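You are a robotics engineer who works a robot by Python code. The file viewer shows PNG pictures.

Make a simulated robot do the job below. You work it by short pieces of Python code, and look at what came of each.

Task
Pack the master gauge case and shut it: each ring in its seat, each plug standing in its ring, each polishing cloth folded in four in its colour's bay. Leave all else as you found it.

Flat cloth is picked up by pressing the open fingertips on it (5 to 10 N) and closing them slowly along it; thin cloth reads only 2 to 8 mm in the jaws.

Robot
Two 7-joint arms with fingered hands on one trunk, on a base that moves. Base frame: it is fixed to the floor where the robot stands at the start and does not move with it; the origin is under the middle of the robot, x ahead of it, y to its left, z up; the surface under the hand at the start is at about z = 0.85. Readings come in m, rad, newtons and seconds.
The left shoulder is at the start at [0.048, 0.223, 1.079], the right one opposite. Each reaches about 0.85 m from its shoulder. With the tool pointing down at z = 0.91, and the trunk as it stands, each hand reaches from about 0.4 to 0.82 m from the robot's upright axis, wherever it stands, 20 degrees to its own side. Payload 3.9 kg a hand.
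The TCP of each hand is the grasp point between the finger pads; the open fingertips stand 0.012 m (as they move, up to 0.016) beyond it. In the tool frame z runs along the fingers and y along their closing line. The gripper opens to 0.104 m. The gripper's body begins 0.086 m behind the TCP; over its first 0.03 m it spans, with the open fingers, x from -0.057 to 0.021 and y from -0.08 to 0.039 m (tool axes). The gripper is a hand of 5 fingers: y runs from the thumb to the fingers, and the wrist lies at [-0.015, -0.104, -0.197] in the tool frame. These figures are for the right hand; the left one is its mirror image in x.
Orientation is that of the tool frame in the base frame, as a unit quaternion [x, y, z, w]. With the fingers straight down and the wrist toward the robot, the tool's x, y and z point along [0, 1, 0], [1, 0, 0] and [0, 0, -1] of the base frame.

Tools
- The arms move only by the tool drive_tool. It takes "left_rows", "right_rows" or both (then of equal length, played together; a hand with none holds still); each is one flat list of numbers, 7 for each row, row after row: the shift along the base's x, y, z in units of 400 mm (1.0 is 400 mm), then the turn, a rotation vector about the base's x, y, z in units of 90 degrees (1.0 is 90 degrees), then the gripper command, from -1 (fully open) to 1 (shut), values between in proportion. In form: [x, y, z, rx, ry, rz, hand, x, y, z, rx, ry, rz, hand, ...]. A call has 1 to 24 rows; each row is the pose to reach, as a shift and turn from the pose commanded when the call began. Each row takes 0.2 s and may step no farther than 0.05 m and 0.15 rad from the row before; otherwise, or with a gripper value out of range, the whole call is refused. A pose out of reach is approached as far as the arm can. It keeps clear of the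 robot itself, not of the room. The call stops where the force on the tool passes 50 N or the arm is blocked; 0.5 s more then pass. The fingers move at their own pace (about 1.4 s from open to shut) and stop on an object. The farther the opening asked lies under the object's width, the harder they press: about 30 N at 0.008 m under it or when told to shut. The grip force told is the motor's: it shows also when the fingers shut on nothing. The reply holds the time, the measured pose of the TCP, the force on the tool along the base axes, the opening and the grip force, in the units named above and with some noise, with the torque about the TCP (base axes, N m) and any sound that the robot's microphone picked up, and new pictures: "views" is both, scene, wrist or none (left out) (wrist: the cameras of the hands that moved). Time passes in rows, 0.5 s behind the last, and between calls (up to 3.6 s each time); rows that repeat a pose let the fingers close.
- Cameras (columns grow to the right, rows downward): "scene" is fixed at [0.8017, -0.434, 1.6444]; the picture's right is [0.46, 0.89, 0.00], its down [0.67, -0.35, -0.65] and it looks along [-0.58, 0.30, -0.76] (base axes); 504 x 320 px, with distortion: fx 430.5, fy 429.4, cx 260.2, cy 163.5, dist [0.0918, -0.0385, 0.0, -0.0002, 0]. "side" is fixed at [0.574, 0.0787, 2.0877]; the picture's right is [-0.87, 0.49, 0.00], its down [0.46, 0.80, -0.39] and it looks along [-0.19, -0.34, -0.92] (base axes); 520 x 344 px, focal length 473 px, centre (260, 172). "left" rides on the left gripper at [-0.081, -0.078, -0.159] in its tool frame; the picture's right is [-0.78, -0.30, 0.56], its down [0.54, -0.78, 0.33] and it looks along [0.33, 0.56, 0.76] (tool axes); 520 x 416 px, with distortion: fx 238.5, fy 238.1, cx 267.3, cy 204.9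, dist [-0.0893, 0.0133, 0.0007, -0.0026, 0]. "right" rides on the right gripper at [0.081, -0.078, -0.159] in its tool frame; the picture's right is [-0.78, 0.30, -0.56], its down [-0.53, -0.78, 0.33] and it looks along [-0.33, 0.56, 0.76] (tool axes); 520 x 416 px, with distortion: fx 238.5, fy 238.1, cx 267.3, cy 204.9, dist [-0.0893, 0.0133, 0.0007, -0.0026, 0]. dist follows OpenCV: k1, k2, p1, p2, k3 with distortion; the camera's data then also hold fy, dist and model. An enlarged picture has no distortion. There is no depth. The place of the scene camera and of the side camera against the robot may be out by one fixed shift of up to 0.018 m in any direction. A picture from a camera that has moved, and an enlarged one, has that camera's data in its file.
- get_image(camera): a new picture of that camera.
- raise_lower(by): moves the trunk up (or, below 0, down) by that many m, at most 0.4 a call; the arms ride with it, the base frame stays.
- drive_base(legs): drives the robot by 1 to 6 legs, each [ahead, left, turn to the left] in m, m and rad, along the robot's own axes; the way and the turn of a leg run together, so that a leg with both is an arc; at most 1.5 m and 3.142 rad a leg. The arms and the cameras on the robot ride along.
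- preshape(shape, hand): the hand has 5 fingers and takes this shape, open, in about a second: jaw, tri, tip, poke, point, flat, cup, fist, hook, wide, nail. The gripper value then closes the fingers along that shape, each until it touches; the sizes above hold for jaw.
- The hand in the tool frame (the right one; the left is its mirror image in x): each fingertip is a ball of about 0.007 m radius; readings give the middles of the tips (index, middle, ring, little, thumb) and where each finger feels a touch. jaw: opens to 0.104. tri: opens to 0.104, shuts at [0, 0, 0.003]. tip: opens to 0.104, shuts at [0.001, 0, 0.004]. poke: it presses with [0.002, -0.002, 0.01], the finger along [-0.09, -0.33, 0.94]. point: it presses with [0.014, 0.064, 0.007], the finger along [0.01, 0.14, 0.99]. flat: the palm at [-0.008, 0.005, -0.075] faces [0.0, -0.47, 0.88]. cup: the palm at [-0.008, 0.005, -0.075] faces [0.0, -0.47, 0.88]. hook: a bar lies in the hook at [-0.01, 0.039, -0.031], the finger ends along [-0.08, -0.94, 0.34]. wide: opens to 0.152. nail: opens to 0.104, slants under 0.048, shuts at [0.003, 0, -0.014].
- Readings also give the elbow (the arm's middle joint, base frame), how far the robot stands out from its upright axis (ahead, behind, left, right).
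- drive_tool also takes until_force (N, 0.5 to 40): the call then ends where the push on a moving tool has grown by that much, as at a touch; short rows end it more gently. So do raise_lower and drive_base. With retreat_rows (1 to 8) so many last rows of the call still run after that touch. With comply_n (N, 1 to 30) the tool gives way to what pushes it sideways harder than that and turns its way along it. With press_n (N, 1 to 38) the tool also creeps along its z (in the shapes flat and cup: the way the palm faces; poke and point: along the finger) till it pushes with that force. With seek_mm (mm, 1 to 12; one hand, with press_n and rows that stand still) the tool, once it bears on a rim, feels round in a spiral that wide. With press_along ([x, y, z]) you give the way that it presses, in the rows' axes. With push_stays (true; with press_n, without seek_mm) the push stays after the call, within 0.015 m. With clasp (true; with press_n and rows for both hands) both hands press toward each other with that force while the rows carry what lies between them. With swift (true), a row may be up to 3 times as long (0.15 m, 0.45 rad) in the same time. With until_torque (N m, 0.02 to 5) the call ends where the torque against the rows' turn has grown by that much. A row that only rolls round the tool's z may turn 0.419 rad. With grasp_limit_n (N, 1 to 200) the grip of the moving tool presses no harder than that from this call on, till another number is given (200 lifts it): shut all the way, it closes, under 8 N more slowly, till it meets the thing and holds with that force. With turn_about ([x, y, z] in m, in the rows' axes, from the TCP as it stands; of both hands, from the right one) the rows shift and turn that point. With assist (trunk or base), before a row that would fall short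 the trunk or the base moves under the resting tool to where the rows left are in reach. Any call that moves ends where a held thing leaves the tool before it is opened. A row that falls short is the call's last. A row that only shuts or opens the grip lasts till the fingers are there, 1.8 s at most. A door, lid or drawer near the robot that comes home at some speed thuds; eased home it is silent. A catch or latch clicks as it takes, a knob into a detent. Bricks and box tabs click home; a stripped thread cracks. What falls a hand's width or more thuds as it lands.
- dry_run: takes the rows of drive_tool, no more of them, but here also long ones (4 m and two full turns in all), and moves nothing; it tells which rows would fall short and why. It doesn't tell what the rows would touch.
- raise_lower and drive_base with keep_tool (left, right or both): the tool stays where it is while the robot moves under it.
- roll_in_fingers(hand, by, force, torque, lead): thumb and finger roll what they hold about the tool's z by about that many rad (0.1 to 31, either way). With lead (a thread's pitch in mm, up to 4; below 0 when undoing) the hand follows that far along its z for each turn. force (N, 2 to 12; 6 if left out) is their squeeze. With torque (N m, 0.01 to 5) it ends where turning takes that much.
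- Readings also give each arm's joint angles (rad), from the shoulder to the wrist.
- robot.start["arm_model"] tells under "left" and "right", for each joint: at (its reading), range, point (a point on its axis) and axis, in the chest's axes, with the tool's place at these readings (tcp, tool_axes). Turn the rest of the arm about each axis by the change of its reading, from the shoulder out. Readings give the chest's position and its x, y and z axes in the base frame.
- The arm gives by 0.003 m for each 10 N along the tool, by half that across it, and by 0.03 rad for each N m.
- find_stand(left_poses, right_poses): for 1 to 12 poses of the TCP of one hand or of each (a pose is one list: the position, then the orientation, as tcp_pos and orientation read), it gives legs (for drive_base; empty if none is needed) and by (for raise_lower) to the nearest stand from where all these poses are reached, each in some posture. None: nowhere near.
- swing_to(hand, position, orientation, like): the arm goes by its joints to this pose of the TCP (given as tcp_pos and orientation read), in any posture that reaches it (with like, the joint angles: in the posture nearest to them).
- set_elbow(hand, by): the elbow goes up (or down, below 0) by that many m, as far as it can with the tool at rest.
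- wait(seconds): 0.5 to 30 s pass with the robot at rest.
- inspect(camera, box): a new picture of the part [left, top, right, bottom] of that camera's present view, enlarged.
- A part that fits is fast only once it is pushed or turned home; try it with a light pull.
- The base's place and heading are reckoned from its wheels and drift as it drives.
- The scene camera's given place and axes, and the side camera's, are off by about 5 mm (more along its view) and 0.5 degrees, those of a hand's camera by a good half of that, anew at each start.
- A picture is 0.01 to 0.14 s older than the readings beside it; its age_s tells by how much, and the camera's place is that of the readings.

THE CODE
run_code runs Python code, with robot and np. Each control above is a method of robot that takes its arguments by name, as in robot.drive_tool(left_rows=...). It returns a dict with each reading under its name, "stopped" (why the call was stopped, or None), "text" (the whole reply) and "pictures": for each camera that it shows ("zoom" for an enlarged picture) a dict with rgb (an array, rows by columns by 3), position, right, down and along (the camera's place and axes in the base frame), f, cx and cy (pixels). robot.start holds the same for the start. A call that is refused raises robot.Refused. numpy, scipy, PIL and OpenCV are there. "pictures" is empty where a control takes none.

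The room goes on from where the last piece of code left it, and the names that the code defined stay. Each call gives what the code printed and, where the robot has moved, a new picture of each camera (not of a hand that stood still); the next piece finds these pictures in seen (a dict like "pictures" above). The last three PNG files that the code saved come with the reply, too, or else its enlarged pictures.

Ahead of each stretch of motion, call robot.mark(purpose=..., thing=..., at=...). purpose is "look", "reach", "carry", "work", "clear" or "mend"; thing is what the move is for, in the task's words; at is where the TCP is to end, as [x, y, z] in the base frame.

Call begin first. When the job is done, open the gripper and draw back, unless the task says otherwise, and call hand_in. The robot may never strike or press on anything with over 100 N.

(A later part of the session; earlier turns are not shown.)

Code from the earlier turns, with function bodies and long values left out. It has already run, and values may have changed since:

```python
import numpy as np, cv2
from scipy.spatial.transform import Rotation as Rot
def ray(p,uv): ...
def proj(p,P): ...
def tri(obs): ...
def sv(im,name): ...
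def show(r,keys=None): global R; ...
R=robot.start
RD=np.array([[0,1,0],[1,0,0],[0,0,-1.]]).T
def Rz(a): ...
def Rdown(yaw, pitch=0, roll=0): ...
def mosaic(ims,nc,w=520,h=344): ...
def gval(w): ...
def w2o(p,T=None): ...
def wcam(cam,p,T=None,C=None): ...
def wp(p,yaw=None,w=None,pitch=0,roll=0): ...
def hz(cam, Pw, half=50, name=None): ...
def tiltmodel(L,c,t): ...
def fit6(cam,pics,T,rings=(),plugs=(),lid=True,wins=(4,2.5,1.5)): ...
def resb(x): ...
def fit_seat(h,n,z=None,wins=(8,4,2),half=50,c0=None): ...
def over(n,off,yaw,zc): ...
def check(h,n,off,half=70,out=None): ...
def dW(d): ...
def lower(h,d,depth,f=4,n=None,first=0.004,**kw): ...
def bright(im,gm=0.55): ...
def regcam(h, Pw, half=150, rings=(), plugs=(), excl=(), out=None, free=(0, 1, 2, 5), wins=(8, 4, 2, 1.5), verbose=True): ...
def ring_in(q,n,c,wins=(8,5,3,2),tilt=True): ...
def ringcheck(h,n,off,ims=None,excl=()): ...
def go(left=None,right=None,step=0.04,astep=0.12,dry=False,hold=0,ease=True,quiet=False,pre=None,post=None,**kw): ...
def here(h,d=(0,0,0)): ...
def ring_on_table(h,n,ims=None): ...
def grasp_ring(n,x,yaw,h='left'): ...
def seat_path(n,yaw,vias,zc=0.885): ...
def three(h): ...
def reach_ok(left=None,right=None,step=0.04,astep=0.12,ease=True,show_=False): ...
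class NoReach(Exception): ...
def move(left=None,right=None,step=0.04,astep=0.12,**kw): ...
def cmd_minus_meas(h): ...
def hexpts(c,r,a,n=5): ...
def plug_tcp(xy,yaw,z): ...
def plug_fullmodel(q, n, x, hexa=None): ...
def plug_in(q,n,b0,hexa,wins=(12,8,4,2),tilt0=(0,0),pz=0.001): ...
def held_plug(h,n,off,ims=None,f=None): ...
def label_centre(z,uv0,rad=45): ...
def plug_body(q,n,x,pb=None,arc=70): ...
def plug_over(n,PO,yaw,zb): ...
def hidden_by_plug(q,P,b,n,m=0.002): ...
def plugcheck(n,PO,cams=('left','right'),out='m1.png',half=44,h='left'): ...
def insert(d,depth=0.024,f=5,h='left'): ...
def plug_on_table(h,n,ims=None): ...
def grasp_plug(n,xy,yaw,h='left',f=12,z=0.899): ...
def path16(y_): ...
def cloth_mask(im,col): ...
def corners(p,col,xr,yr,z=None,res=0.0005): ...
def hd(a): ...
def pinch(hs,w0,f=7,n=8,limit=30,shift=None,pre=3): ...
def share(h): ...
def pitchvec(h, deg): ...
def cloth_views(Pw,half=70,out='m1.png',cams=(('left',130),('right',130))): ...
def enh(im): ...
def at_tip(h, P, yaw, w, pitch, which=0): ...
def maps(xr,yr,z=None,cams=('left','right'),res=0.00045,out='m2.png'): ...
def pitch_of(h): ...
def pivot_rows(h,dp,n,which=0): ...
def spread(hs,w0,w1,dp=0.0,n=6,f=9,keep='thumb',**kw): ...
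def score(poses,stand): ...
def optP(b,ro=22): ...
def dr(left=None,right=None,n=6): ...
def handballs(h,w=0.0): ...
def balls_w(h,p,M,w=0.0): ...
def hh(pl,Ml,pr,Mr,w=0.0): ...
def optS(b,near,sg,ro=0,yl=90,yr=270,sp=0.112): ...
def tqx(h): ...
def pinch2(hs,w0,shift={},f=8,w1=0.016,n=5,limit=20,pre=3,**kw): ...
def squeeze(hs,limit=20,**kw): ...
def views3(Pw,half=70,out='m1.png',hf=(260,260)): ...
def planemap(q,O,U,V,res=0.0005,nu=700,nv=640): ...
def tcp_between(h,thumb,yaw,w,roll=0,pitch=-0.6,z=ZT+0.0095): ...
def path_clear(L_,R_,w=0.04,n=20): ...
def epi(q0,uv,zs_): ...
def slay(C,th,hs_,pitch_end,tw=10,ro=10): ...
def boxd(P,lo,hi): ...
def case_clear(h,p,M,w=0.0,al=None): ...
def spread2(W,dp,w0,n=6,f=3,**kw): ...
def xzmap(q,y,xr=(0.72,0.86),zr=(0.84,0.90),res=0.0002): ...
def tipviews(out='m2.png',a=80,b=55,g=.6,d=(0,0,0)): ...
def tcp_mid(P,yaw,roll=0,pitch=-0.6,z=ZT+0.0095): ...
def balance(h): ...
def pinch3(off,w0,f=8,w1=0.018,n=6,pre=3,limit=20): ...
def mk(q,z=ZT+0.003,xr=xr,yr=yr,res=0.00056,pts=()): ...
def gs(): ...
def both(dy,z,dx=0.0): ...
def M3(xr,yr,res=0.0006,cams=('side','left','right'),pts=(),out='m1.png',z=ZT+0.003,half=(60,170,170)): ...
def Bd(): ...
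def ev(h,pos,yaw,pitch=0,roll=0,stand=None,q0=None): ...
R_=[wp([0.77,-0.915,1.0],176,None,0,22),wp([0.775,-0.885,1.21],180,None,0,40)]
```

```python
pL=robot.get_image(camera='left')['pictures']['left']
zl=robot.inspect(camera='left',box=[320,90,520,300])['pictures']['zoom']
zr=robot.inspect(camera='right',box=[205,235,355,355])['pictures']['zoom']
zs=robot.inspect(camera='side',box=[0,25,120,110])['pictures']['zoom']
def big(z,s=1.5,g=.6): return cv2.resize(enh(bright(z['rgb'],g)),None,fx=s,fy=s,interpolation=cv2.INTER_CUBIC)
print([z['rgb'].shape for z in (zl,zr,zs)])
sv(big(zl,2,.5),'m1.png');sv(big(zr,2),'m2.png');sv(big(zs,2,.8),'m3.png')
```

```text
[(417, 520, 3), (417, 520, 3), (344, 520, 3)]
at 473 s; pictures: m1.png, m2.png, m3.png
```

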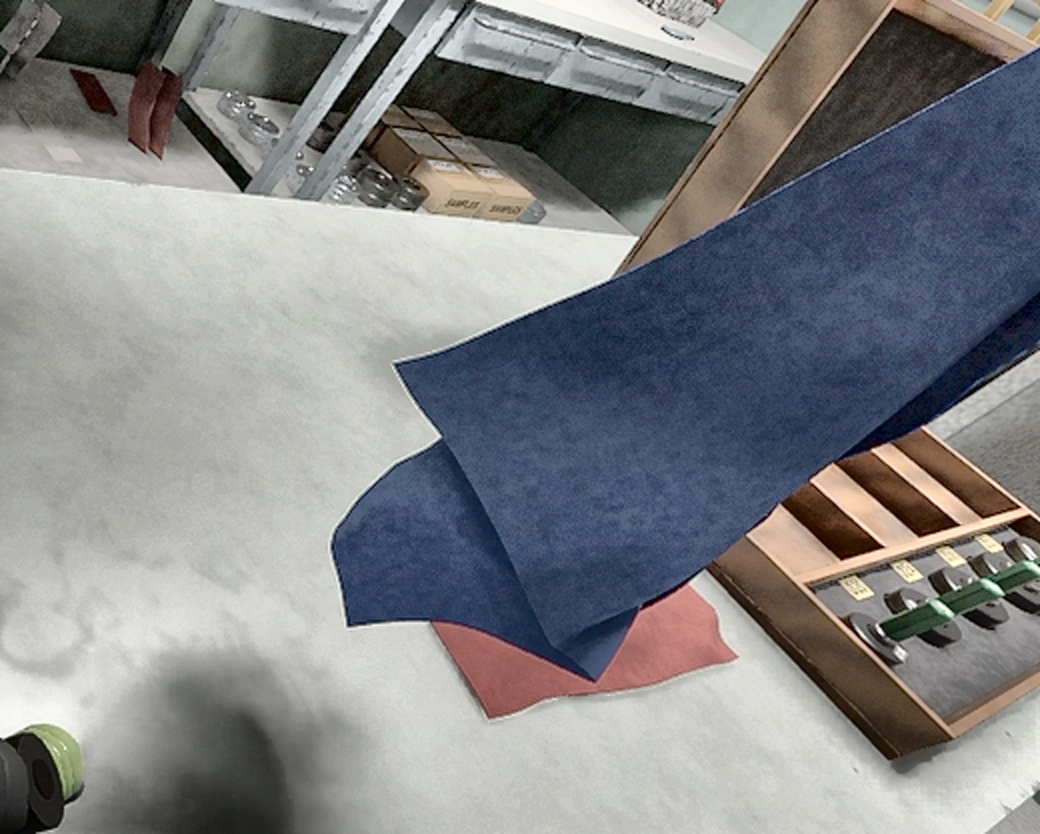

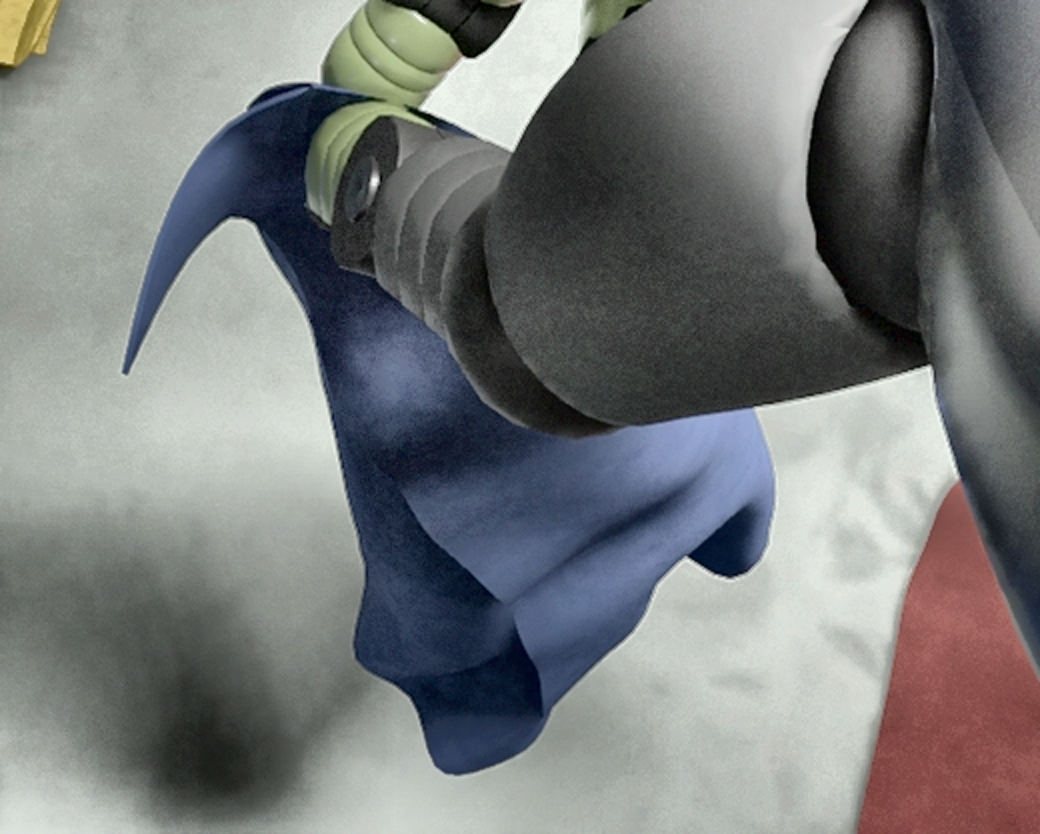

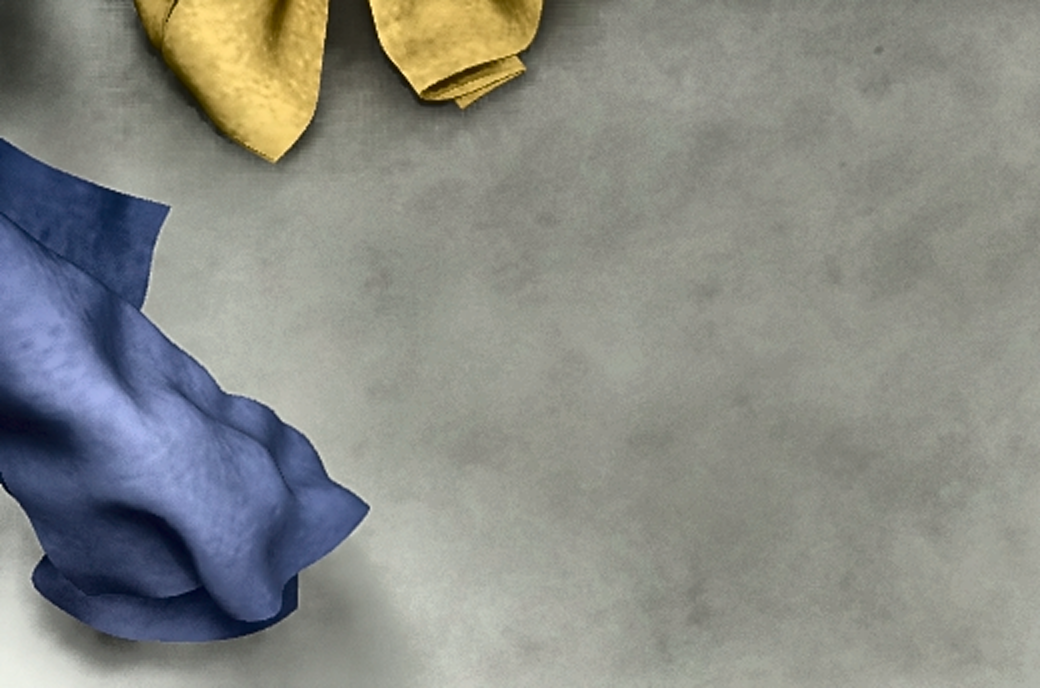

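```python
ql,qr,qs=wcam('left',zl),wcam('right',zr),wcam('side',zs)
X,e=tri([(ql,np.array([397,364])/2),(qs,np.array([169,208])/2)]);print('corner',X.round(4),e, proj(qr,X)*2)
def edge_dir(obs):
    # obs: (cam, uv_corner, uv_other); direction of the 3-D line
    N=[np.cross(ray(q,a)[0],ray(q,b)[0]) for q,a,b in obs];N=[n/np.linalg.norm(n) for n in N]
    d=np.linalg.svd(np.array(N))[2][-1];q,a,b=obs[0]
    X0=tri([(q,a) for q,a,b in obs])[0];s=np.sign((proj(q,X0+0.01*d)[0]-proj(q,X0)[0])@(np.array(b)-np.array(a)))
    return d*s,np.degrees(np.arccos(abs(N[0]@N[1])))
A=lambda *x:np.array(x)/2
e1,c1=edge_dir([(ql,A(397,364),A(560,298)),(qs,A(169,208),A(60,168))]);e2,c2=edge_dir([(ql,A(397,364),A(445,442)),(qs,A(169,208),A(150,275))])
print(e1.round(2),c1,e2.round(2),c2,np.degrees(np.arccos(e1@e2)),np.cross(e1,e2).round(2))
print('low',tri([(ql,A(348,626)),(qs,A(297,612))]))
print(ql['position'],qs['position'])
```

```text
corner [ 0.729  -0.9545  1.0251] [0.0003, 0.0003] [[255.21665922 188.35388111]]
[0.32 0.28 0.9 ] 19.84605054708258 [ 0.69  0.58 -0.43] 71.05983056126384 90.41699678433794 [-0.65  0.76 -0.01]
low (array([ 0.76639604, -0.88478066,  0.89574928]), [0.001, 0.001])
[ 0.8587043  -1.20719591  1.15386056] [0.56868091 0.07250777 2.09074013]
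at 473 s; pictures: none, as the robot has not moved
```

```python
def frame_from(zt,yt):
    zt=np.array(zt,float)/np.linalg.norm(zt);yt=np.array(yt,float);yt=yt-zt*(yt@zt);yt/=np.linalg.norm(yt);return np.c_[np.cross(yt,zt),yt,zt]
def ypr(M):
    # inverse of Rdown
    a=Rot.from_matrix(M@RD.T).as_euler('ZYX',degrees=True);return round(a[0]%360,1),round(-a[1],1),round(a[2],1)
print(ypr(Rdown(200,15,-30)))
pr=here('right')
for dyaw,sh in((0,(0,0,0)),(20,(0.02,0,0)),(30,(0.0,0.01,0)),(45,(0,0,0))):
    Rq=Rz(dyaw);X2=pr+sh+Rq@(X-pr);a1,a2=Rq@e1,Rq@e2;n=np.cross(a1,a2);M=frame_from(a2,n);G=X2+0.018*a1+0.012*a2
    y_,p_,r_=ypr(M);ev('left',G,y_,p_,r_);ev('right',pr+sh,180+dyaw,0,40);print('  hh',round(hh(G,M,pr+sh,Rdown(180+dyaw,0,40),0.06),3))
```

```text
(np.float64(200.0), np.float64(15.0), np.float64(-30.0))
left [ 0.743 -0.942  1.036] 130.3 -0.5 -64.3 | [ 0.98  0.23 -0.52  0.79  1.77 -1.6  -0.2 ] err 0.0001 ext 0.597 self 0.127 lim 0.4 [ 0.97 -1.18  1.1 ]
right [ 0.777 -0.885  1.21 ] 180 0 40 | [ 1.3   0.6  -0.95  1.99  1.06 -1.3   1.5 ] err 0.0 ext 0.378 self 0.163 lim 0.53 [ 0.97 -0.5   1.2 ]
  hh 0.142
left [ 0.785 -0.95   1.036] 150.3 -0.5 -64.3 | [ 0.66  0.54 -0.56  1.49  1.78 -1.13  0.21] err 0.0001 ext 0.49 self 0.149 lim 0.88 [ 1.06 -1.27  1.05]
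right [ 0.797 -0.885  1.21 ] 200 0 40 | [ 1.28  0.63 -0.91  1.88  1.39 -1.19  1.04] err 0.0 ext 0.405 self 0.165 lim 0.64 [ 0.97 -0.49  1.2 ]
  hh 0.142
left [ 0.776 -0.941  1.036] 160.3 -0.5 -64.3 | [ 0.62  0.61 -0.63  1.63  1.68 -0.89  0.4 ] err 0.0001 ext 0.463 self 0.156 lim 0.89 [ 1.07 -1.29  1.05]
right [ 0.777 -0.875  1.21 ] 210 0 40 | [ 1.25  0.56 -0.83  1.67  1.56 -1.26  0.7 ] err 0.0 ext 0.452 self 0.16 lim 0.74 [ 0.96 -0.51  1.19]
  hh 0.142
left [ 0.794 -0.949  1.036] 175.3 -0.5 -64.3 | [ 0.75  0.9  -1.04  1.91  1.32 -0.39  1.03] err 0.0001 ext 0.397 self 0.185 lim 0.6 [ 1.09 -1.36  1.11]
right [ 0.777 -0.885  1.21 ] 225 0 40 | [ 1.26  0.42 -0.75  1.46  1.68 -1.42  0.38] err 0.0 ext 0.497 self 0.148 lim 0.58 [ 0.94 -0.55  1.19]
  hh 0.142
at 473 s; pictures: none, as the robot has not moved
```

```python
n=np.cross(e1,e2);M=frame_from(e2,n);G=X+0.018*e1+0.012*e2;y_,p_,r_=ypr(M)
S=G-0.045*e2
L_=[wp([0.715,-1.04,1.035],150,0.06,0,-60),wp(S,y_,0.06,p_,r_)]
robot.mark(purpose='reach',thing='blue polishing cloth',at=w2o(G).tolist())
r=move(left=L_,step=0.025,quiet=True);gs();print(R['left_joint angles'])
zl=hz('left',X,90);zs=hz('side',X,50);zr=hz('right',X,80)
def mark_pts(cam,z,pts,s=1.0,g=.6):
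    q=wcam(cam,z);im=np.ascontiguousarray(big(z,s,g))
    for P,c in pts:
        u,v=proj(q,P)[0]*s;cv2.circle(im,(int(u),int(v)),4,c,1)
    return im
pts=[(X,(255,0,0)),(G,(255,255,0)),(X+0.05*e1,(0,255,255)),(X+0.05*e2,(0,255,255))]
sv(mosaic([mark_pts(c,z,pts) for c,z in(('left',zl),('side',zs),('right',zr))],3,h=417),'m1.png')
```

```text
left [ 0.7121 -0.9692  1.0577] w 0.0587 g 0.0 tips d [-0.0001  0.0754  0.0007] F [-0.2, -0.6, -0.6]
right [ 0.776  -0.8847  1.2093] w 0.0044 g 20.1 tips d [ 0.0021  0.0111 -0.0001] F [0.1, -0.5, -0.2]
[1.15, 0.269, -0.73, 0.569, 1.969, -1.613, -0.3]
at 476 s; pictures: scene, left, side, m1.png
```

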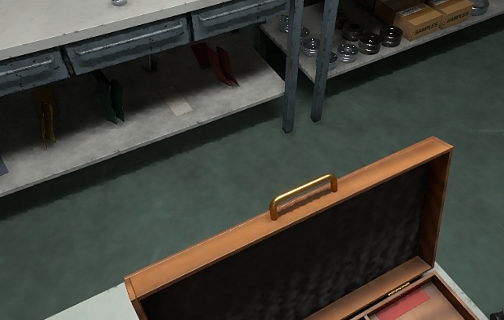

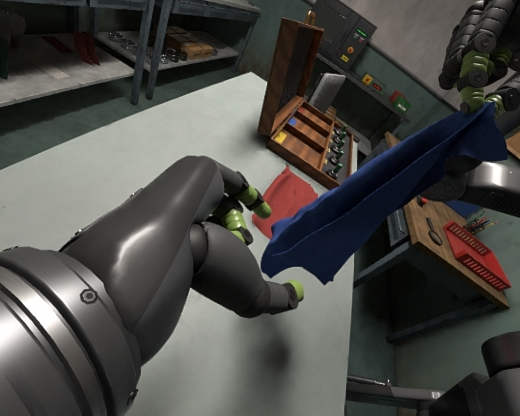

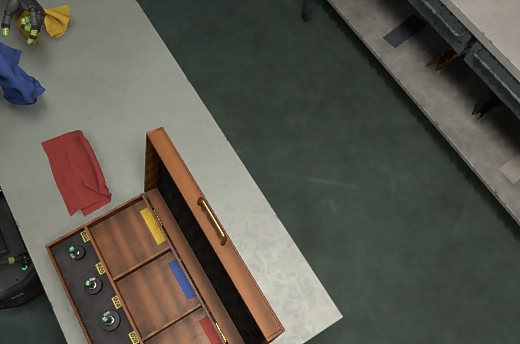

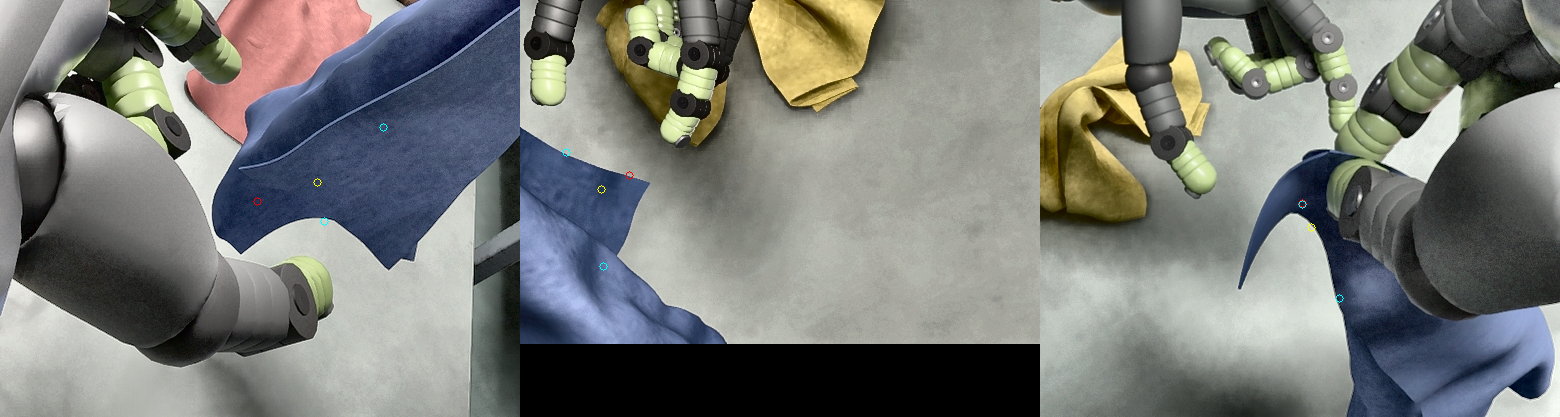

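```python
ql,qs=wcam('left',zl),wcam('side',zs)
X1,e=tri([(ql,(239,168)),(qs,(130,183))]);print(X1.round(4),e,(X1-X).round(4))
zl2=hz('left',X1,60);zs2=hz('side',X1,35)
pts=[(X1,(255,0,0))]
sv(mosaic([mark_pts(c,z,pts,1.5) for c,z in(('left',zl2),('side',zs2))],2,w=780,h=625),'m1.png')
```

```text
[ 0.7201 -0.9452  1.0238] [0.0012, 0.0012] [-0.0089  0.0092 -0.0013]
at 477 s; pictures: m1.png
```

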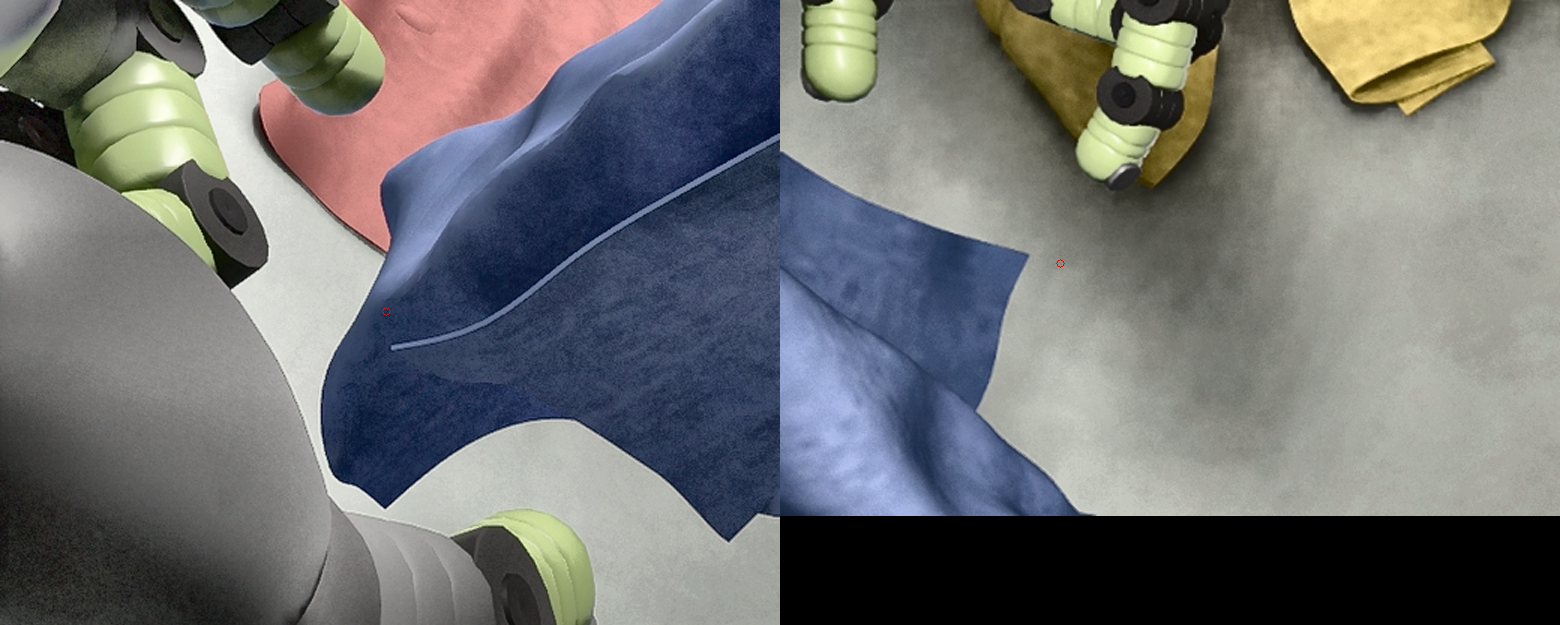

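```python
Xm=np.array([0.7245,-0.950,1.0245]);G=Xm+0.018*e1+0.0125*e2
r=move(left=[wp(G-0.012*e2,y_,0.05,p_,r_),wp(G,y_,0.036,p_,r_)],step=0.012,quiet=True,post={'left':1.0},hold=1,grasp_limit_n=8);gs()
sv(mosaic([big(hz(c,G,f_),1.5) for c,f_ in(('left',60),('side',35))],2,w=780,h=625),'m1.png')
```

```text
left [ 0.7396 -0.9366  1.0355] w 0.0 g 8.1 tips d [-0.003   0.0136 -0.0006] F [0.6, -0.4, -0.3]
right [ 0.7761 -0.8846  1.2092] w 0.0044 g 20.0 tips d [ 0.0021  0.0111 -0.0001] F [-0.1, 0.7, -0.2]
at 481 s; pictures: scene, left, side, m1.png
```

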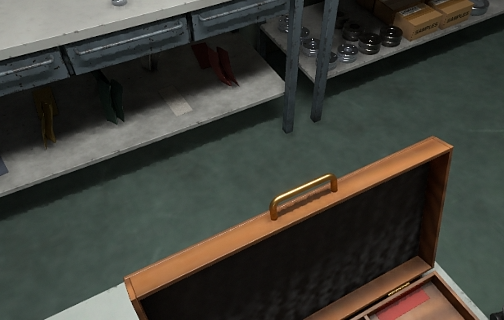

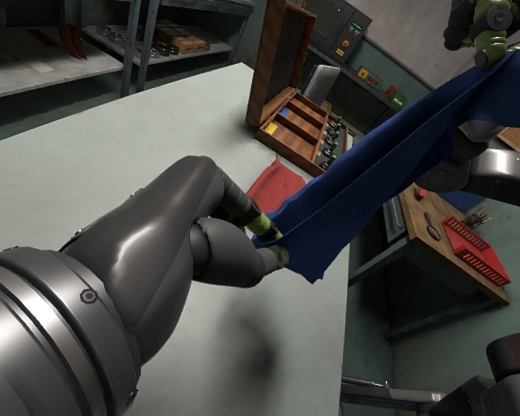

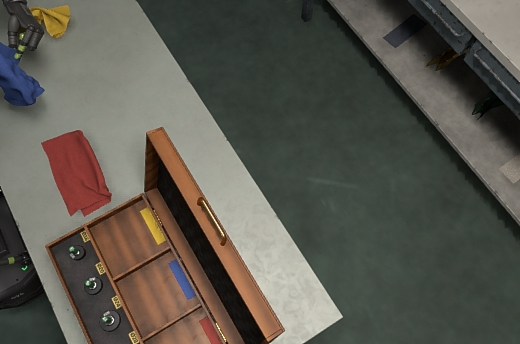

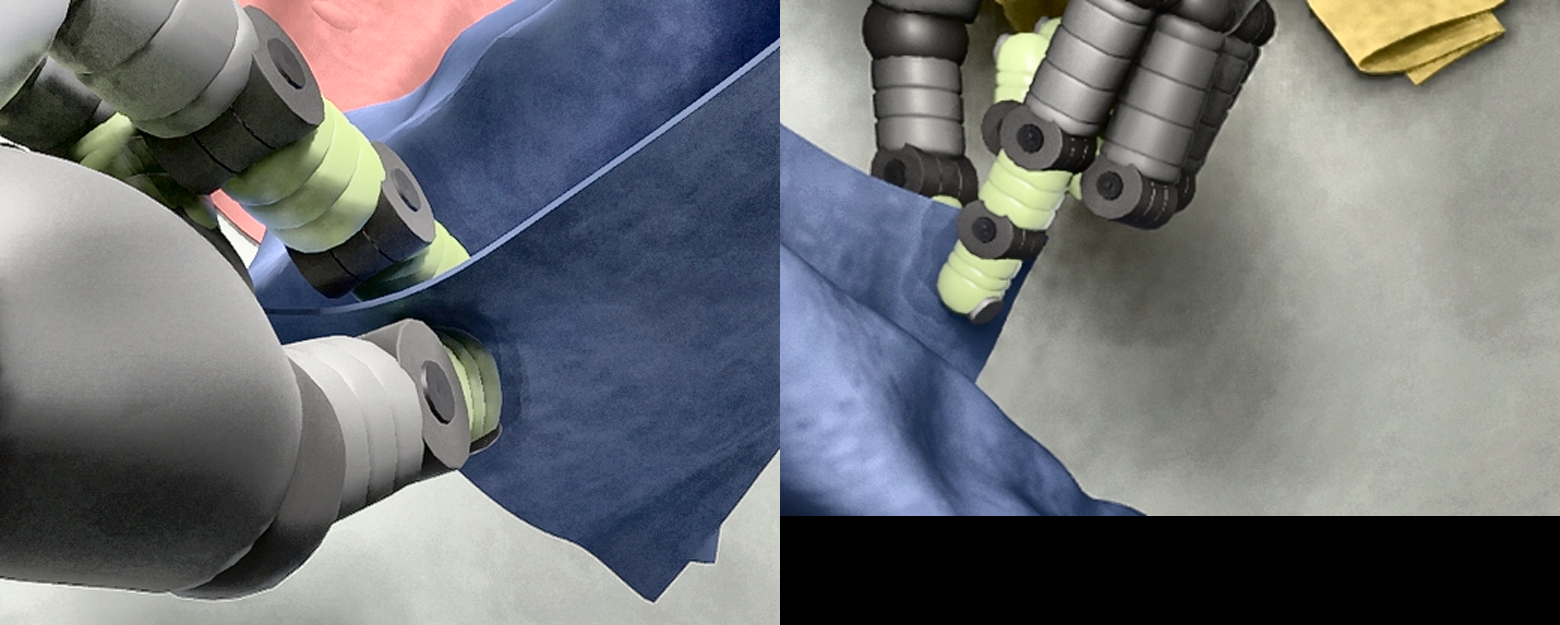

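```python
XE=0.955
print('S type')
for stand in((1.42,-0.93,180),(1.48,-0.93,180)):
    print(stand)
    for y,z,pi in((-1.0,1.11,0),(-0.87,0.98,0),(-0.99,0.872,25)):
        ev('left',[0.75,y,z],90,pi,0,stand);ev('right',[0.975,y,z],270,-pi,0,stand)
    for h,y,ro in(('left',-0.985,-20),('right',-0.885,20)):
        ev(h,[0.975,y,0.848],180,55,ro,stand)
print('P type')
for stand in((1.30,-1.30,140),(1.35,-1.25,145)):
    print(stand)
    for y,z,pi in((-1.0,1.11,0),(-0.87,0.98,0),(-0.99,0.872,35)):
        ev('left',[0.75,y,z],90,pi,0,stand);ev('right',[0.975,y,z],90,pi,0,stand)
print('air grasp S')
for yw in(230,250,270,300,330): ev('right',[0.82,-0.9,1.03],yw,0,-65)
```

```text
S type
(1.42, -0.93, 180)
left [ 0.75 -1.    1.11] 90 0 0 | [ 1.58 -0.03 -0.69  0.13  1.32 -1.48 -1.42] err 0.0323 ext 0.631 self 0.114 lim 0.1 [ 1.08 -1.13  1.29]
right [ 0.975 -1.     1.11 ] 270 0 0 | [ 1.28  0.22 -1.02  1.5   1.49 -1.42 -0.41] err 0.0001 ext 0.489 self 0.129 lim 0.59 [ 1.1  -0.65  1.18]
left [ 0.75 -0.87  0.98] 90 0 0 | [ 1.38 -0.22 -0.73  0.13  1.3  -1.14 -1.4 ] err 0.052 ext 0.631 self 0.095 lim 0.09 [ 1.1  -1.07  1.22]
right [ 0.975 -0.87   0.98 ] 270 0 0 | [ 1.01  0.57 -1.04  1.63  1.52 -1.28 -0.71] err 0.0001 ext 0.462 self 0.154 lim 0.73 [ 1.16 -0.55  1.12]
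left [ 0.75  -0.99   0.872] 90 25 0 | [ 1.14  0.03 -0.47  0.13  1.56 -1.18 -1.88] err 0.0654 ext 0.631 self 0.113 lim 0.09 [ 1.1  -1.16  1.14]
right [ 0.975 -0.99   0.872] 270 -25 0 | [ 1.09  0.02 -1.38  1.14  1.16 -1.34 -0.5 ] err 0.0001 ext 0.551 self 0.102 lim 0.43 [ 1.12 -0.72  1.12]
left [ 0.975 -0.985  0.848] 180 55 -20 | [ 0.71  0.55 -1.84  1.6  -1.19 -1.27  2.39] err 0.0001 ext 0.468 self 0.147 lim 0.61 [ 1.23 -1.31  1.04]
right [ 0.975 -0.885  0.848] 180 55 20 | [ 0.71  0.53 -1.84  1.59 -1.18 -1.27  2.38] err 0.0001 ext 0.47 self 0.141 lim 0.62 [ 1.22 -0.56  1.04]
(1.48, -0.93, 180)
left [ 0.75 -1.    1.11] 90 0 0 | [ 1.58 -0.03 -0.7   0.13  1.34 -1.33 -1.45] err 0.0741 ext 0.631 self 0.114 lim 0.09 [ 1.14 -1.13  1.28]
right [ 0.975 -1.     1.11 ] 270 0 0 | [ 1.31  0.11 -0.96  1.19  1.47 -1.46 -0.62] err 0.0001 ext 0.544 self 0.121 lim 0.51 [ 1.15 -0.69  1.19]
left [ 0.75 -0.87  0.98] 90 0 0 | [ 1.38 -0.21 -0.75  0.13  1.32 -1.01 -1.43] err 0.0953 ext 0.631 self 0.096 lim 0.09 [ 1.16 -1.07  1.22]
right [ 0.975 -0.87   0.98 ] 270 0 0 | [ 1.05  0.43 -0.97  1.33  1.51 -1.35 -0.88] err 0.0001 ext 0.52 self 0.142 lim 0.65 [ 1.2  -0.59  1.13]
left [ 0.75  -0.99   0.872] 90 25 0 | [ 1.16  0.02 -0.5   0.13  1.6  -1.04 -1.88] err 0.1081 ext 0.631 self 0.112 lim 0.09 [ 1.16 -1.15  1.15]
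right [ 0.975 -0.99   0.872] 270 -25 0 | [ 1.12 -0.13 -1.25  0.75  1.14 -1.33 -0.77] err 0.0002 ext 0.601 self 0.09 lim 0.27 [ 1.18 -0.77  1.13]
left [ 0.975 -0.985  0.848] 180 55 -20 | [ 0.78  0.49 -1.82  1.44 -1.14 -1.16  2.48] err 0.0001 ext 0.5 self 0.142 lim 0.52 [ 1.26 -1.29  1.05]
right [ 0.975 -0.885  0.848] 180 55 20 | [ 0.78  0.47 -1.83  1.43 -1.13 -1.17  2.48] err 0.0001 ext 0.501 self 0.136 lim 0.53 [ 1.26 -0.58  1.05]
P type
(1.3, -1.3, 140)
left [ 0.75 -1.    1.11] 90 0 0 | [ 1.35  0.45 -0.97  1.16  1.35 -1.31 -0.29] err 0.0001 ext 0.55 self 0.154 lim 0.7 [ 0.84 -1.37  1.21]
right [ 0.975 -1.     1.11 ] 90 0 0 | [ 1.72  0.16 -1.6   1.7   1.26 -2.01  2.31] err 0.0001 ext 0.447 self 0.125 lim 0.0 [ 1.21 -0.89  1.31]
left [ 0.75 -0.87  0.98] 90 0 0 | [ 1.38 -0.13 -0.79  0.14  1.2  -0.95 -0.8 ] err 0.0122 ext 0.631 self 0.103 lim 0.1 [ 0.94 -1.22  1.22]
right [ 0.975 -0.87   0.98 ] 90 0 0 | [ 1.1   0.33 -1.2   1.56  0.48 -1.96  1.79] err 0.0 ext 0.477 self 0.133 lim 0.05 [ 1.27 -0.87  1.13]
left [ 0.75  -0.99   0.872] 90 35 0 | [ 1.07  0.56 -1.65  0.97  0.25  0.41  0.98] err 0.0001 ext 0.576 self 0.157 lim 0.91 [ 0.85 -1.42  1.13]
right [ 0.975 -0.99   0.872] 90 35 0 | [ 0.53 -0.13 -1.2   1.24 -0.77 -2.01  1.72] err 0.0001 ext 0.536 self 0.05 lim 0.0 [ 1.26 -1.06  0.99]
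(1.35, -1.25, 145)
left [ 0.75 -1.    1.11] 90 0 0 | [ 1.37  0.38 -0.91  0.95  1.38 -1.35 -0.53] err 0.0001 ext 0.578 self 0.149 lim 0.65 [ 0.9  -1.34  1.21]
right [ 0.975 -1.     1.11 ] 90 0 0 | [ 1.74  0.03 -1.63  1.53  1.3  -2.01  2.36] err 0.0001 ext 0.482 self 0.114 lim 0.0 [ 1.2  -0.88  1.32]
left [ 0.75 -0.87  0.98] 90 0 0 | [ 1.38 -0.11 -0.77  0.13  1.23 -0.96 -0.93] err 0.0249 ext 0.631 self 0.105 lim 0.1 [ 0.98 -1.2   1.22]
right [ 0.975 -0.87   0.98 ] 90 0 0 | [ 1.13  0.24 -1.22  1.47  0.49 -2.01  1.88] err 0.0 ext 0.495 self 0.125 lim 0.0 [ 1.26 -0.85  1.13]
left [ 0.75  -0.99   0.872] 90 35 0 | [ 1.11  0.45 -1.72  0.67  0.17  0.67  1.1 ] err 0.0002 ext 0.608 self 0.147 lim 0.64 [ 0.92 -1.37  1.13]
right [ 0.975 -0.99   0.872] 90 35 0 | [ 0.58 -0.3  -1.15  0.98 -0.77 -2.01  1.81] err 0.0001 ext 0.574 self 0.033 lim 0.0 [ 1.26 -1.05  1.01]
air grasp S
right [ 0.82 -0.9   1.03] 230 0 -65 | [ 1.34  0.12 -1.85  2.01  0.08 -1.88  0.58] err 0.0 ext 0.372 self 0.12 lim 0.13 [ 0.92 -0.65  1.18]
right [ 0.82 -0.9   1.03] 250 0 -65 | [ 1.26  0.37 -1.8   2.18 -0.1  -1.51  0.36] err 0.0 ext 0.327 self 0.14 lim 0.33 [ 0.94 -0.57  1.17]
right [ 0.82 -0.9   1.03] 270 0 -65 | [ 1.21  0.62 -1.72  2.24 -0.11 -0.99  0.16] err 0.0 ext 0.312 self 0.161 lim 0.28 [ 0.98 -0.5   1.16]
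right [ 0.82 -0.9   1.03] 300 0 -65 | [ 1.44  0.79 -1.9   2.07 -0.12 -0.13  0.14] err 0.0 ext 0.356 self 0.177 lim 0.44 [ 1.   -0.45  1.23]
right [ 0.82 -0.9   1.03] 330 0 -65 | [ 1.39  0.73 -1.76  1.69 -0.36  0.69  0.23] err 0.0001 ext 0.448 self 0.173 lim 0.8 [ 0.99 -0.46  1.22]
at 481 s; pictures: none, as the robot has not moved
```

```python
L1=[wp([0.725,-0.985,1.11],128,None,0,-38),wp([0.725,-1.03,1.20],118,None,0,0)]
print(reach_ok(L1,None,show_=True),path_clear(L1,[wp(here('right'))],0.0))
ev('left',[0.725,-1.03,1.20],118,0,0);ev('left',[0.72,-0.97,1.23],90,0,45);ev('left',[0.72,-0.97,1.23],90,15,45)
ev('right',[0.84,-0.84,1.08],290,0,-55);ev('right',[0.80,-0.82,1.16],240,0,0)
print(hh([0.72,-0.97,1.23],Rdown(90,0,45),[0.84,-0.86,1.07],Rdown(290,0,-55),0.06),hh([0.72,-0.97,1.23],Rdown(90,0,45),[0.79,-0.93,1.04],Rdown(290,0,-65),0.06))
for stand in((1.31,-0.95,180),(1.34,-0.95,180),(1.32,-1.02,170)):
    print(stand)
    for y,z,pi in((-1.0,1.11,0),(-0.87,0.98,0),(-0.99,0.872,15)):
        ev('left',[0.75,y,z],90,pi,10,stand);ev('right',[0.975,y,z],270,-pi,0,stand)
    for h,y,ro in(('left',-0.985,-20),('right',-0.885,20)):
        ev(h,[0.975,y,0.848],180,55,ro,stand)
```

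```text
11 rows: every row is in reach
True 0.10108332016655086
left [ 0.725 -1.03   1.2  ] 118 0 0 | [ 1.42  0.58 -0.87  1.43  1.53 -1.55 -0.31] err 0.0001 ext 0.503 self 0.166 lim 0.46 [ 0.97 -1.28  1.23]
left [ 0.72 -0.97  1.23] 90 0 45 | [ 1.46  0.69 -1.05  1.84  1.33 -1.1  -0.72] err 0.0001 ext 0.415 self 0.175 lim 0.68 [ 0.99 -1.31  1.25]
left [ 0.72 -0.97  1.23] 90 15 45 | [ 1.32  0.77 -0.97  1.88  1.38 -0.87 -0.7 ] err 0.0001 ext 0.405 self 0.18 lim 0.64 [ 1.01 -1.33  1.21]
right [ 0.84 -0.84  1.08] 290 0 -55 | [ 1.86  0.91 -2.15  2.28  0.36 -0.26  0.06] err 0.0001 ext 0.299 self 0.186 lim 0.23 [ 1.03 -0.42  1.32]
right [ 0.8  -0.82  1.16] 240 0 0 | [ 1.36  0.64 -0.99  1.84  1.46 -1.4   0.09] err 0.0 ext 0.415 self 0.167 lim 0.61 [ 0.97 -0.49  1.22]
0.14656141916684037 0.14441095012099037
(1.31, -0.95, 180)
left [ 0.75 -1.    1.11] 90 0 10 | [ 1.3   0.35 -0.92  1.24  1.49 -1.43 -0.87] err 0.0001 ext 0.536 self 0.145 lim 0.57 [ 0.99 -1.27  1.19]
right [ 0.975 -1.     1.11 ] 270 0 0 | [ 1.27  0.39 -1.1   1.98  1.49 -1.35 -0.07] err 0.0 ext 0.381 self 0.144 lim 0.54 [ 1.   -0.62  1.18]
left [ 0.75 -0.87  0.98] 90 0 10 | [ 1.16  0.06 -1.06  0.99  1.33 -1.15 -0.9 ] err 0.0001 ext 0.574 self 0.113 lim 0.46 [ 0.99 -1.18  1.14]
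right [ 0.975 -0.87   0.98 ] 270 0 0 | [ 0.97  0.83 -1.16  2.08  1.48 -1.13 -0.47] err 0.0001 ext 0.353 self 0.177 lim 0.43 [ 1.1  -0.5   1.14]
left [ 0.75  -0.99   0.872] 90 15 10 | [ 0.83  0.26 -0.76  0.95  1.54 -1.1  -1.44] err 0.0002 ext 0.579 self 0.122 lim 0.67 [ 1.05 -1.25  1.06]
right [ 0.975 -0.99   0.872] 270 -15 0 | [ 1.05  0.32 -1.52  1.74  1.13 -1.16 -0.17] err 0.0 ext 0.437 self 0.129 lim 0.72 [ 1.02 -0.64  1.11]
left [ 0.975 -0.985  0.848] 180 55 -20 | [ 0.57  0.54 -1.94  1.77 -1.29 -1.49  2.23] err 0.0001 ext 0.43 self 0.144 lim 0.52 [ 1.15 -1.33  1.02]
right [ 0.975 -0.885  0.848] 180 55 20 | [ 0.57  0.63 -1.95  1.8  -1.32 -1.47  2.29] err 0.0001 ext 0.423 self 0.151 lim 0.53 [ 1.16 -0.55  1.03]
(1.34, -0.95, 180)
left [ 0.75 -1.    1.11] 90 0 10 | [ 1.33  0.27 -0.89  1.04  1.47 -1.45 -0.98] err 0.0001 ext 0.566 self 0.139 lim 0.56 [ 1.02 -1.25  1.2 ]
right [ 0.975 -1.     1.11 ] 270 0 0 | [ 1.27  0.36 -1.07  1.87  1.5  -1.37 -0.17] err 0.0 ext 0.408 self 0.142 lim 0.63 [ 1.03 -0.63  1.18]
left [ 0.75 -0.87  0.98] 90 0 10 | [ 1.2  -0.05 -0.98  0.75  1.33 -1.17 -1.06] err 0.0002 ext 0.601 self 0.105 lim 0.36 [ 1.02 -1.14  1.16]
right [ 0.975 -0.87   0.98 ] 270 0 0 | [ 0.97  0.77 -1.11  1.97  1.51 -1.17 -0.54] err 0.0001 ext 0.382 self 0.172 lim 0.54 [ 1.12 -0.51  1.13]
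left [ 0.75  -0.99   0.872] 90 15 10 | [ 0.92  0.16 -0.69  0.69  1.52 -1.15 -1.58] err 0.0002 ext 0.606 self 0.115 lim 0.56 [ 1.06 -1.21  1.08]
right [ 0.975 -0.99   0.872] 270 -15 0 | [ 1.05  0.3  -1.47  1.63  1.17 -1.17 -0.27] err 0.0001 ext 0.461 self 0.127 lim 0.7 [ 1.05 -0.65  1.11]
left [ 0.975 -0.985  0.848] 180 55 -20 | [ 0.61  0.54 -1.91  1.73 -1.25 -1.43  2.27] err 0.0001 ext 0.439 self 0.144 lim 0.58 [ 1.17 -1.33  1.02]
right [ 0.975 -0.885  0.848] 180 55 20 | [ 0.61  0.62 -1.92  1.76 -1.28 -1.41  2.32] err 0.0001 ext 0.433 self 0.15 lim 0.59 [ 1.18 -0.55  1.04]
(1.32, -1.02, 170)
left [ 0.75 -1.    1.11] 90 0 10 | [ 1.3   0.44 -0.95  1.33  1.46 -1.37 -0.7 ] err 0.0001 ext 0.521 self 0.153 lim 0.64 [ 0.96 -1.31  1.19]
right [ 0.975 -1.     1.11 ] 270 0 0 | [ 1.23  0.37 -1.03  1.89  1.59 -1.44 -0.32] err 0.0 ext 0.402 self 0.141 lim 0.57 [ 1.07 -0.65  1.17]
left [ 0.75 -0.87  0.98] 90 0 10 | [ 1.18  0.11 -1.08  0.99  1.29 -1.09 -0.76] err 0.0001 ext 0.574 self 0.119 lim 0.51 [ 0.97 -1.2   1.15]
right [ 0.975 -0.87   0.98 ] 270 0 0 | [ 0.94  0.73 -1.04  1.9   1.6  -1.3  -0.77] err 0.0001 ext 0.4 self 0.168 lim 0.61 [ 1.18 -0.56  1.12]
left [ 0.75  -0.99   0.872] 90 15 10 | [ 0.79  0.37 -0.8   1.09  1.52 -0.95 -1.26] err 0.0001 ext 0.56 self 0.132 lim 0.77 [ 1.03 -1.3   1.06]
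right [ 0.975 -0.99   0.872] 270 -15 0 | [ 1.04  0.32 -1.48  1.69  1.22 -1.2  -0.43] err 0.0001 ext 0.449 self 0.129 lim 0.73 [ 1.09 -0.67  1.11]
left [ 0.975 -0.985  0.848] 180 55 -20 | [ 0.54  0.42 -1.9   1.71 -1.19 -1.65  2.16] err 0.0001 ext 0.444 self 0.127 lim 0.36 [ 1.1  -1.33  1.  ]
right [ 0.975 -0.885  0.848] 180 55 20 | [ 0.7   0.71 -2.    1.76 -1.38 -1.28  2.47] err 0.0001 ext 0.433 self 0.161 lim 0.53 [ 1.22 -0.58  1.06]
at 482 s; pictures: scene, side
```

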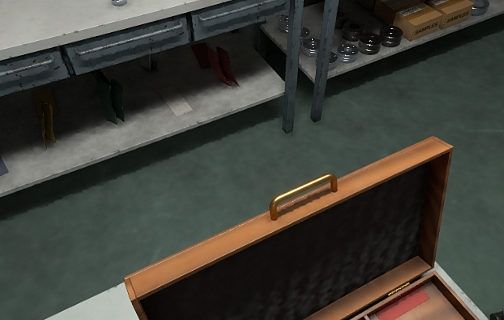

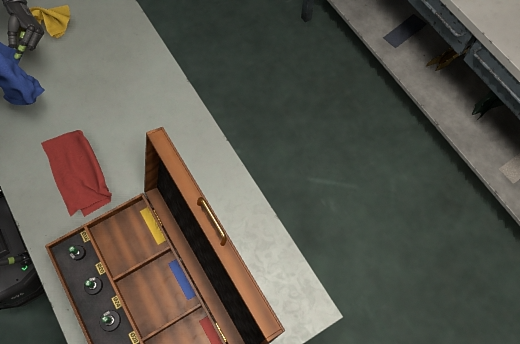

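```python
robot.mark(purpose='mend',thing='blue polishing cloth',at=w2o([0.70,-0.97,1.23]).tolist())
L1=[wp([0.725,-0.98,1.11],128,None,0,-38),wp([0.715,-1.01,1.215],115,None,0,0)]
R1=[wp([0.79,-0.875,1.165],195,None,0,25)]
print(path_clear(L1,R1,0.0))
r=move(L1,R1,step=0.03,quiet=True);gs()
if not r['stopped']:
    L2=[wp([0.71,-0.995,1.228],105,None,0,15),wp([0.70,-0.97,1.23],90,None,0,45)]
    R2=[wp([0.80,-0.85,1.172],205,0.05,0,18),wp([0.825,-0.81,1.14],245,0.06,0,-15),wp([0.84,-0.83,1.09],285,0.06,0,-50)]
    print(path_clear(L2,R2,0.04))
    robot.mark(purpose='reach',thing='blue polishing cloth',at=R2[-1][0].tolist())
    r=move(L2,R2,step=0.03,quiet=True,pre={'right':gval(0.03)});gs()
views3([0.73,-0.96,1.06],half=80,hf=(200,200))
```

```text
0.09288419871004314
left [ 0.7147 -1.0102  1.2135] w 0.0 g 8.5 tips d [-0.0018  0.0134  0.0007] F [0.3, 0.3, 0.0]
right [ 0.7885 -0.8745  1.1664] w 0.0044 g 19.9 tips d [0.0037 0.0123 0.0009] F [-0.4, -0.2, -0.2]
0.09036890534938105
left [ 0.7008 -0.9696  1.2295] w 0.0 g 8.0 tips d [-0.0018  0.0134  0.0007] F [0.2, 0.6, 0.4]
right [ 0.8406 -0.8297  1.0912] w 0.0615 g 0.1 tips d [0.0014 0.0745 0.0009] F [-0.1, 0.0, 0.9]
at 492 s; pictures: scene, right, left, side, m1.png
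```

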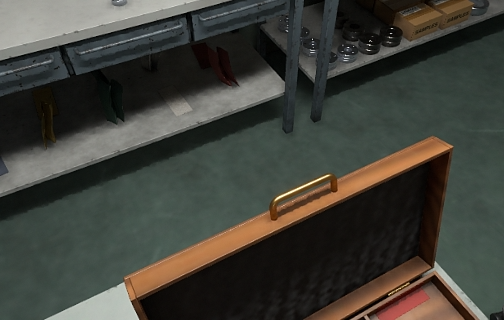

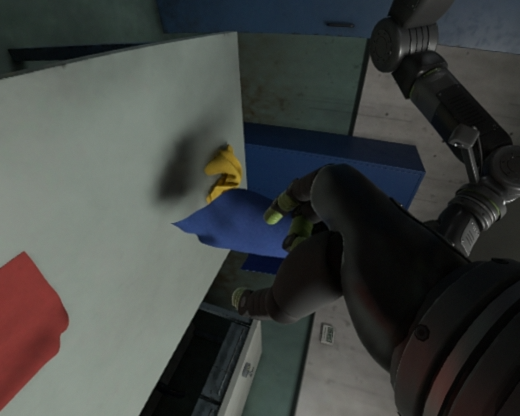

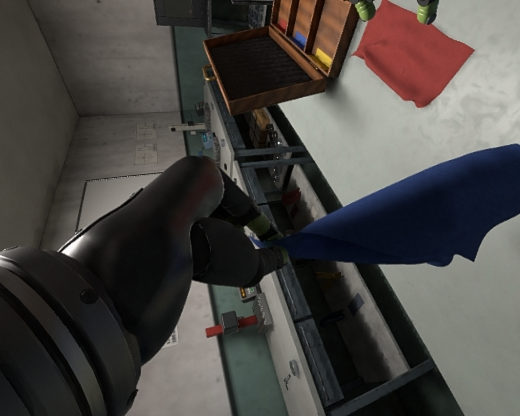

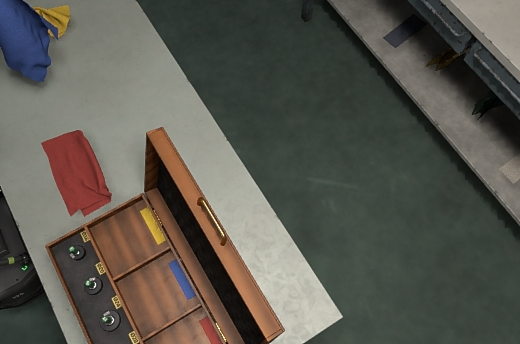

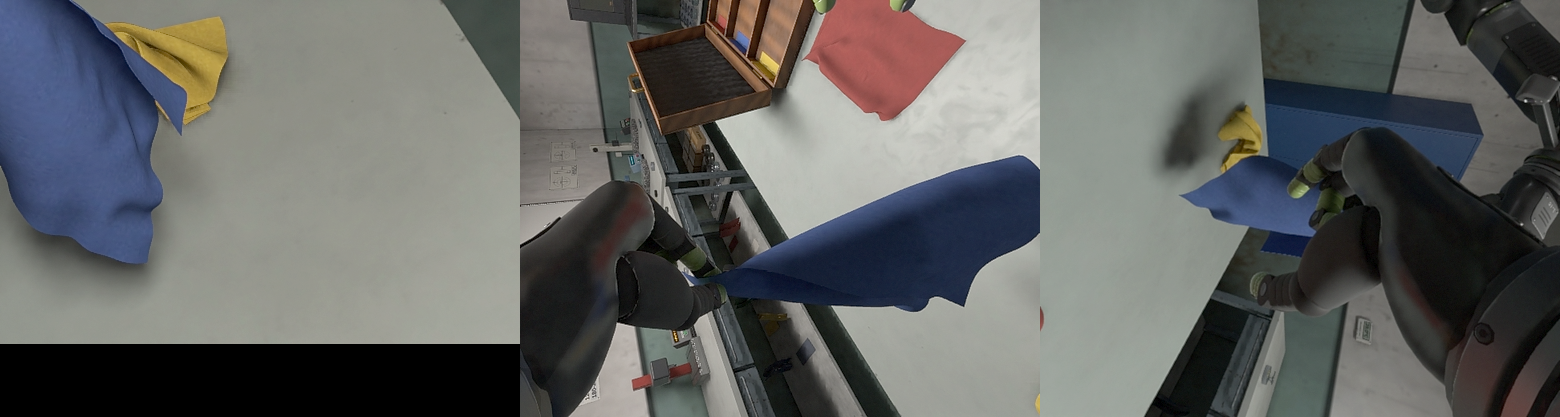

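```python
zl=robot.inspect(camera='left',box=[370,160,520,290])['pictures']['zoom']
zr=robot.inspect(camera='right',box=[160,160,320,290])['pictures']['zoom']
zs=robot.inspect(camera='side',box=[0,0,130,90])['pictures']['zoom']
sv(big(zl,2,.5),'m1.png');sv(big(zr,2),'m2.png');sv(big(zs,2,.8),'m3.png')
```

```text
at 495 s; pictures: m1.png, m2.png, m3.png
```

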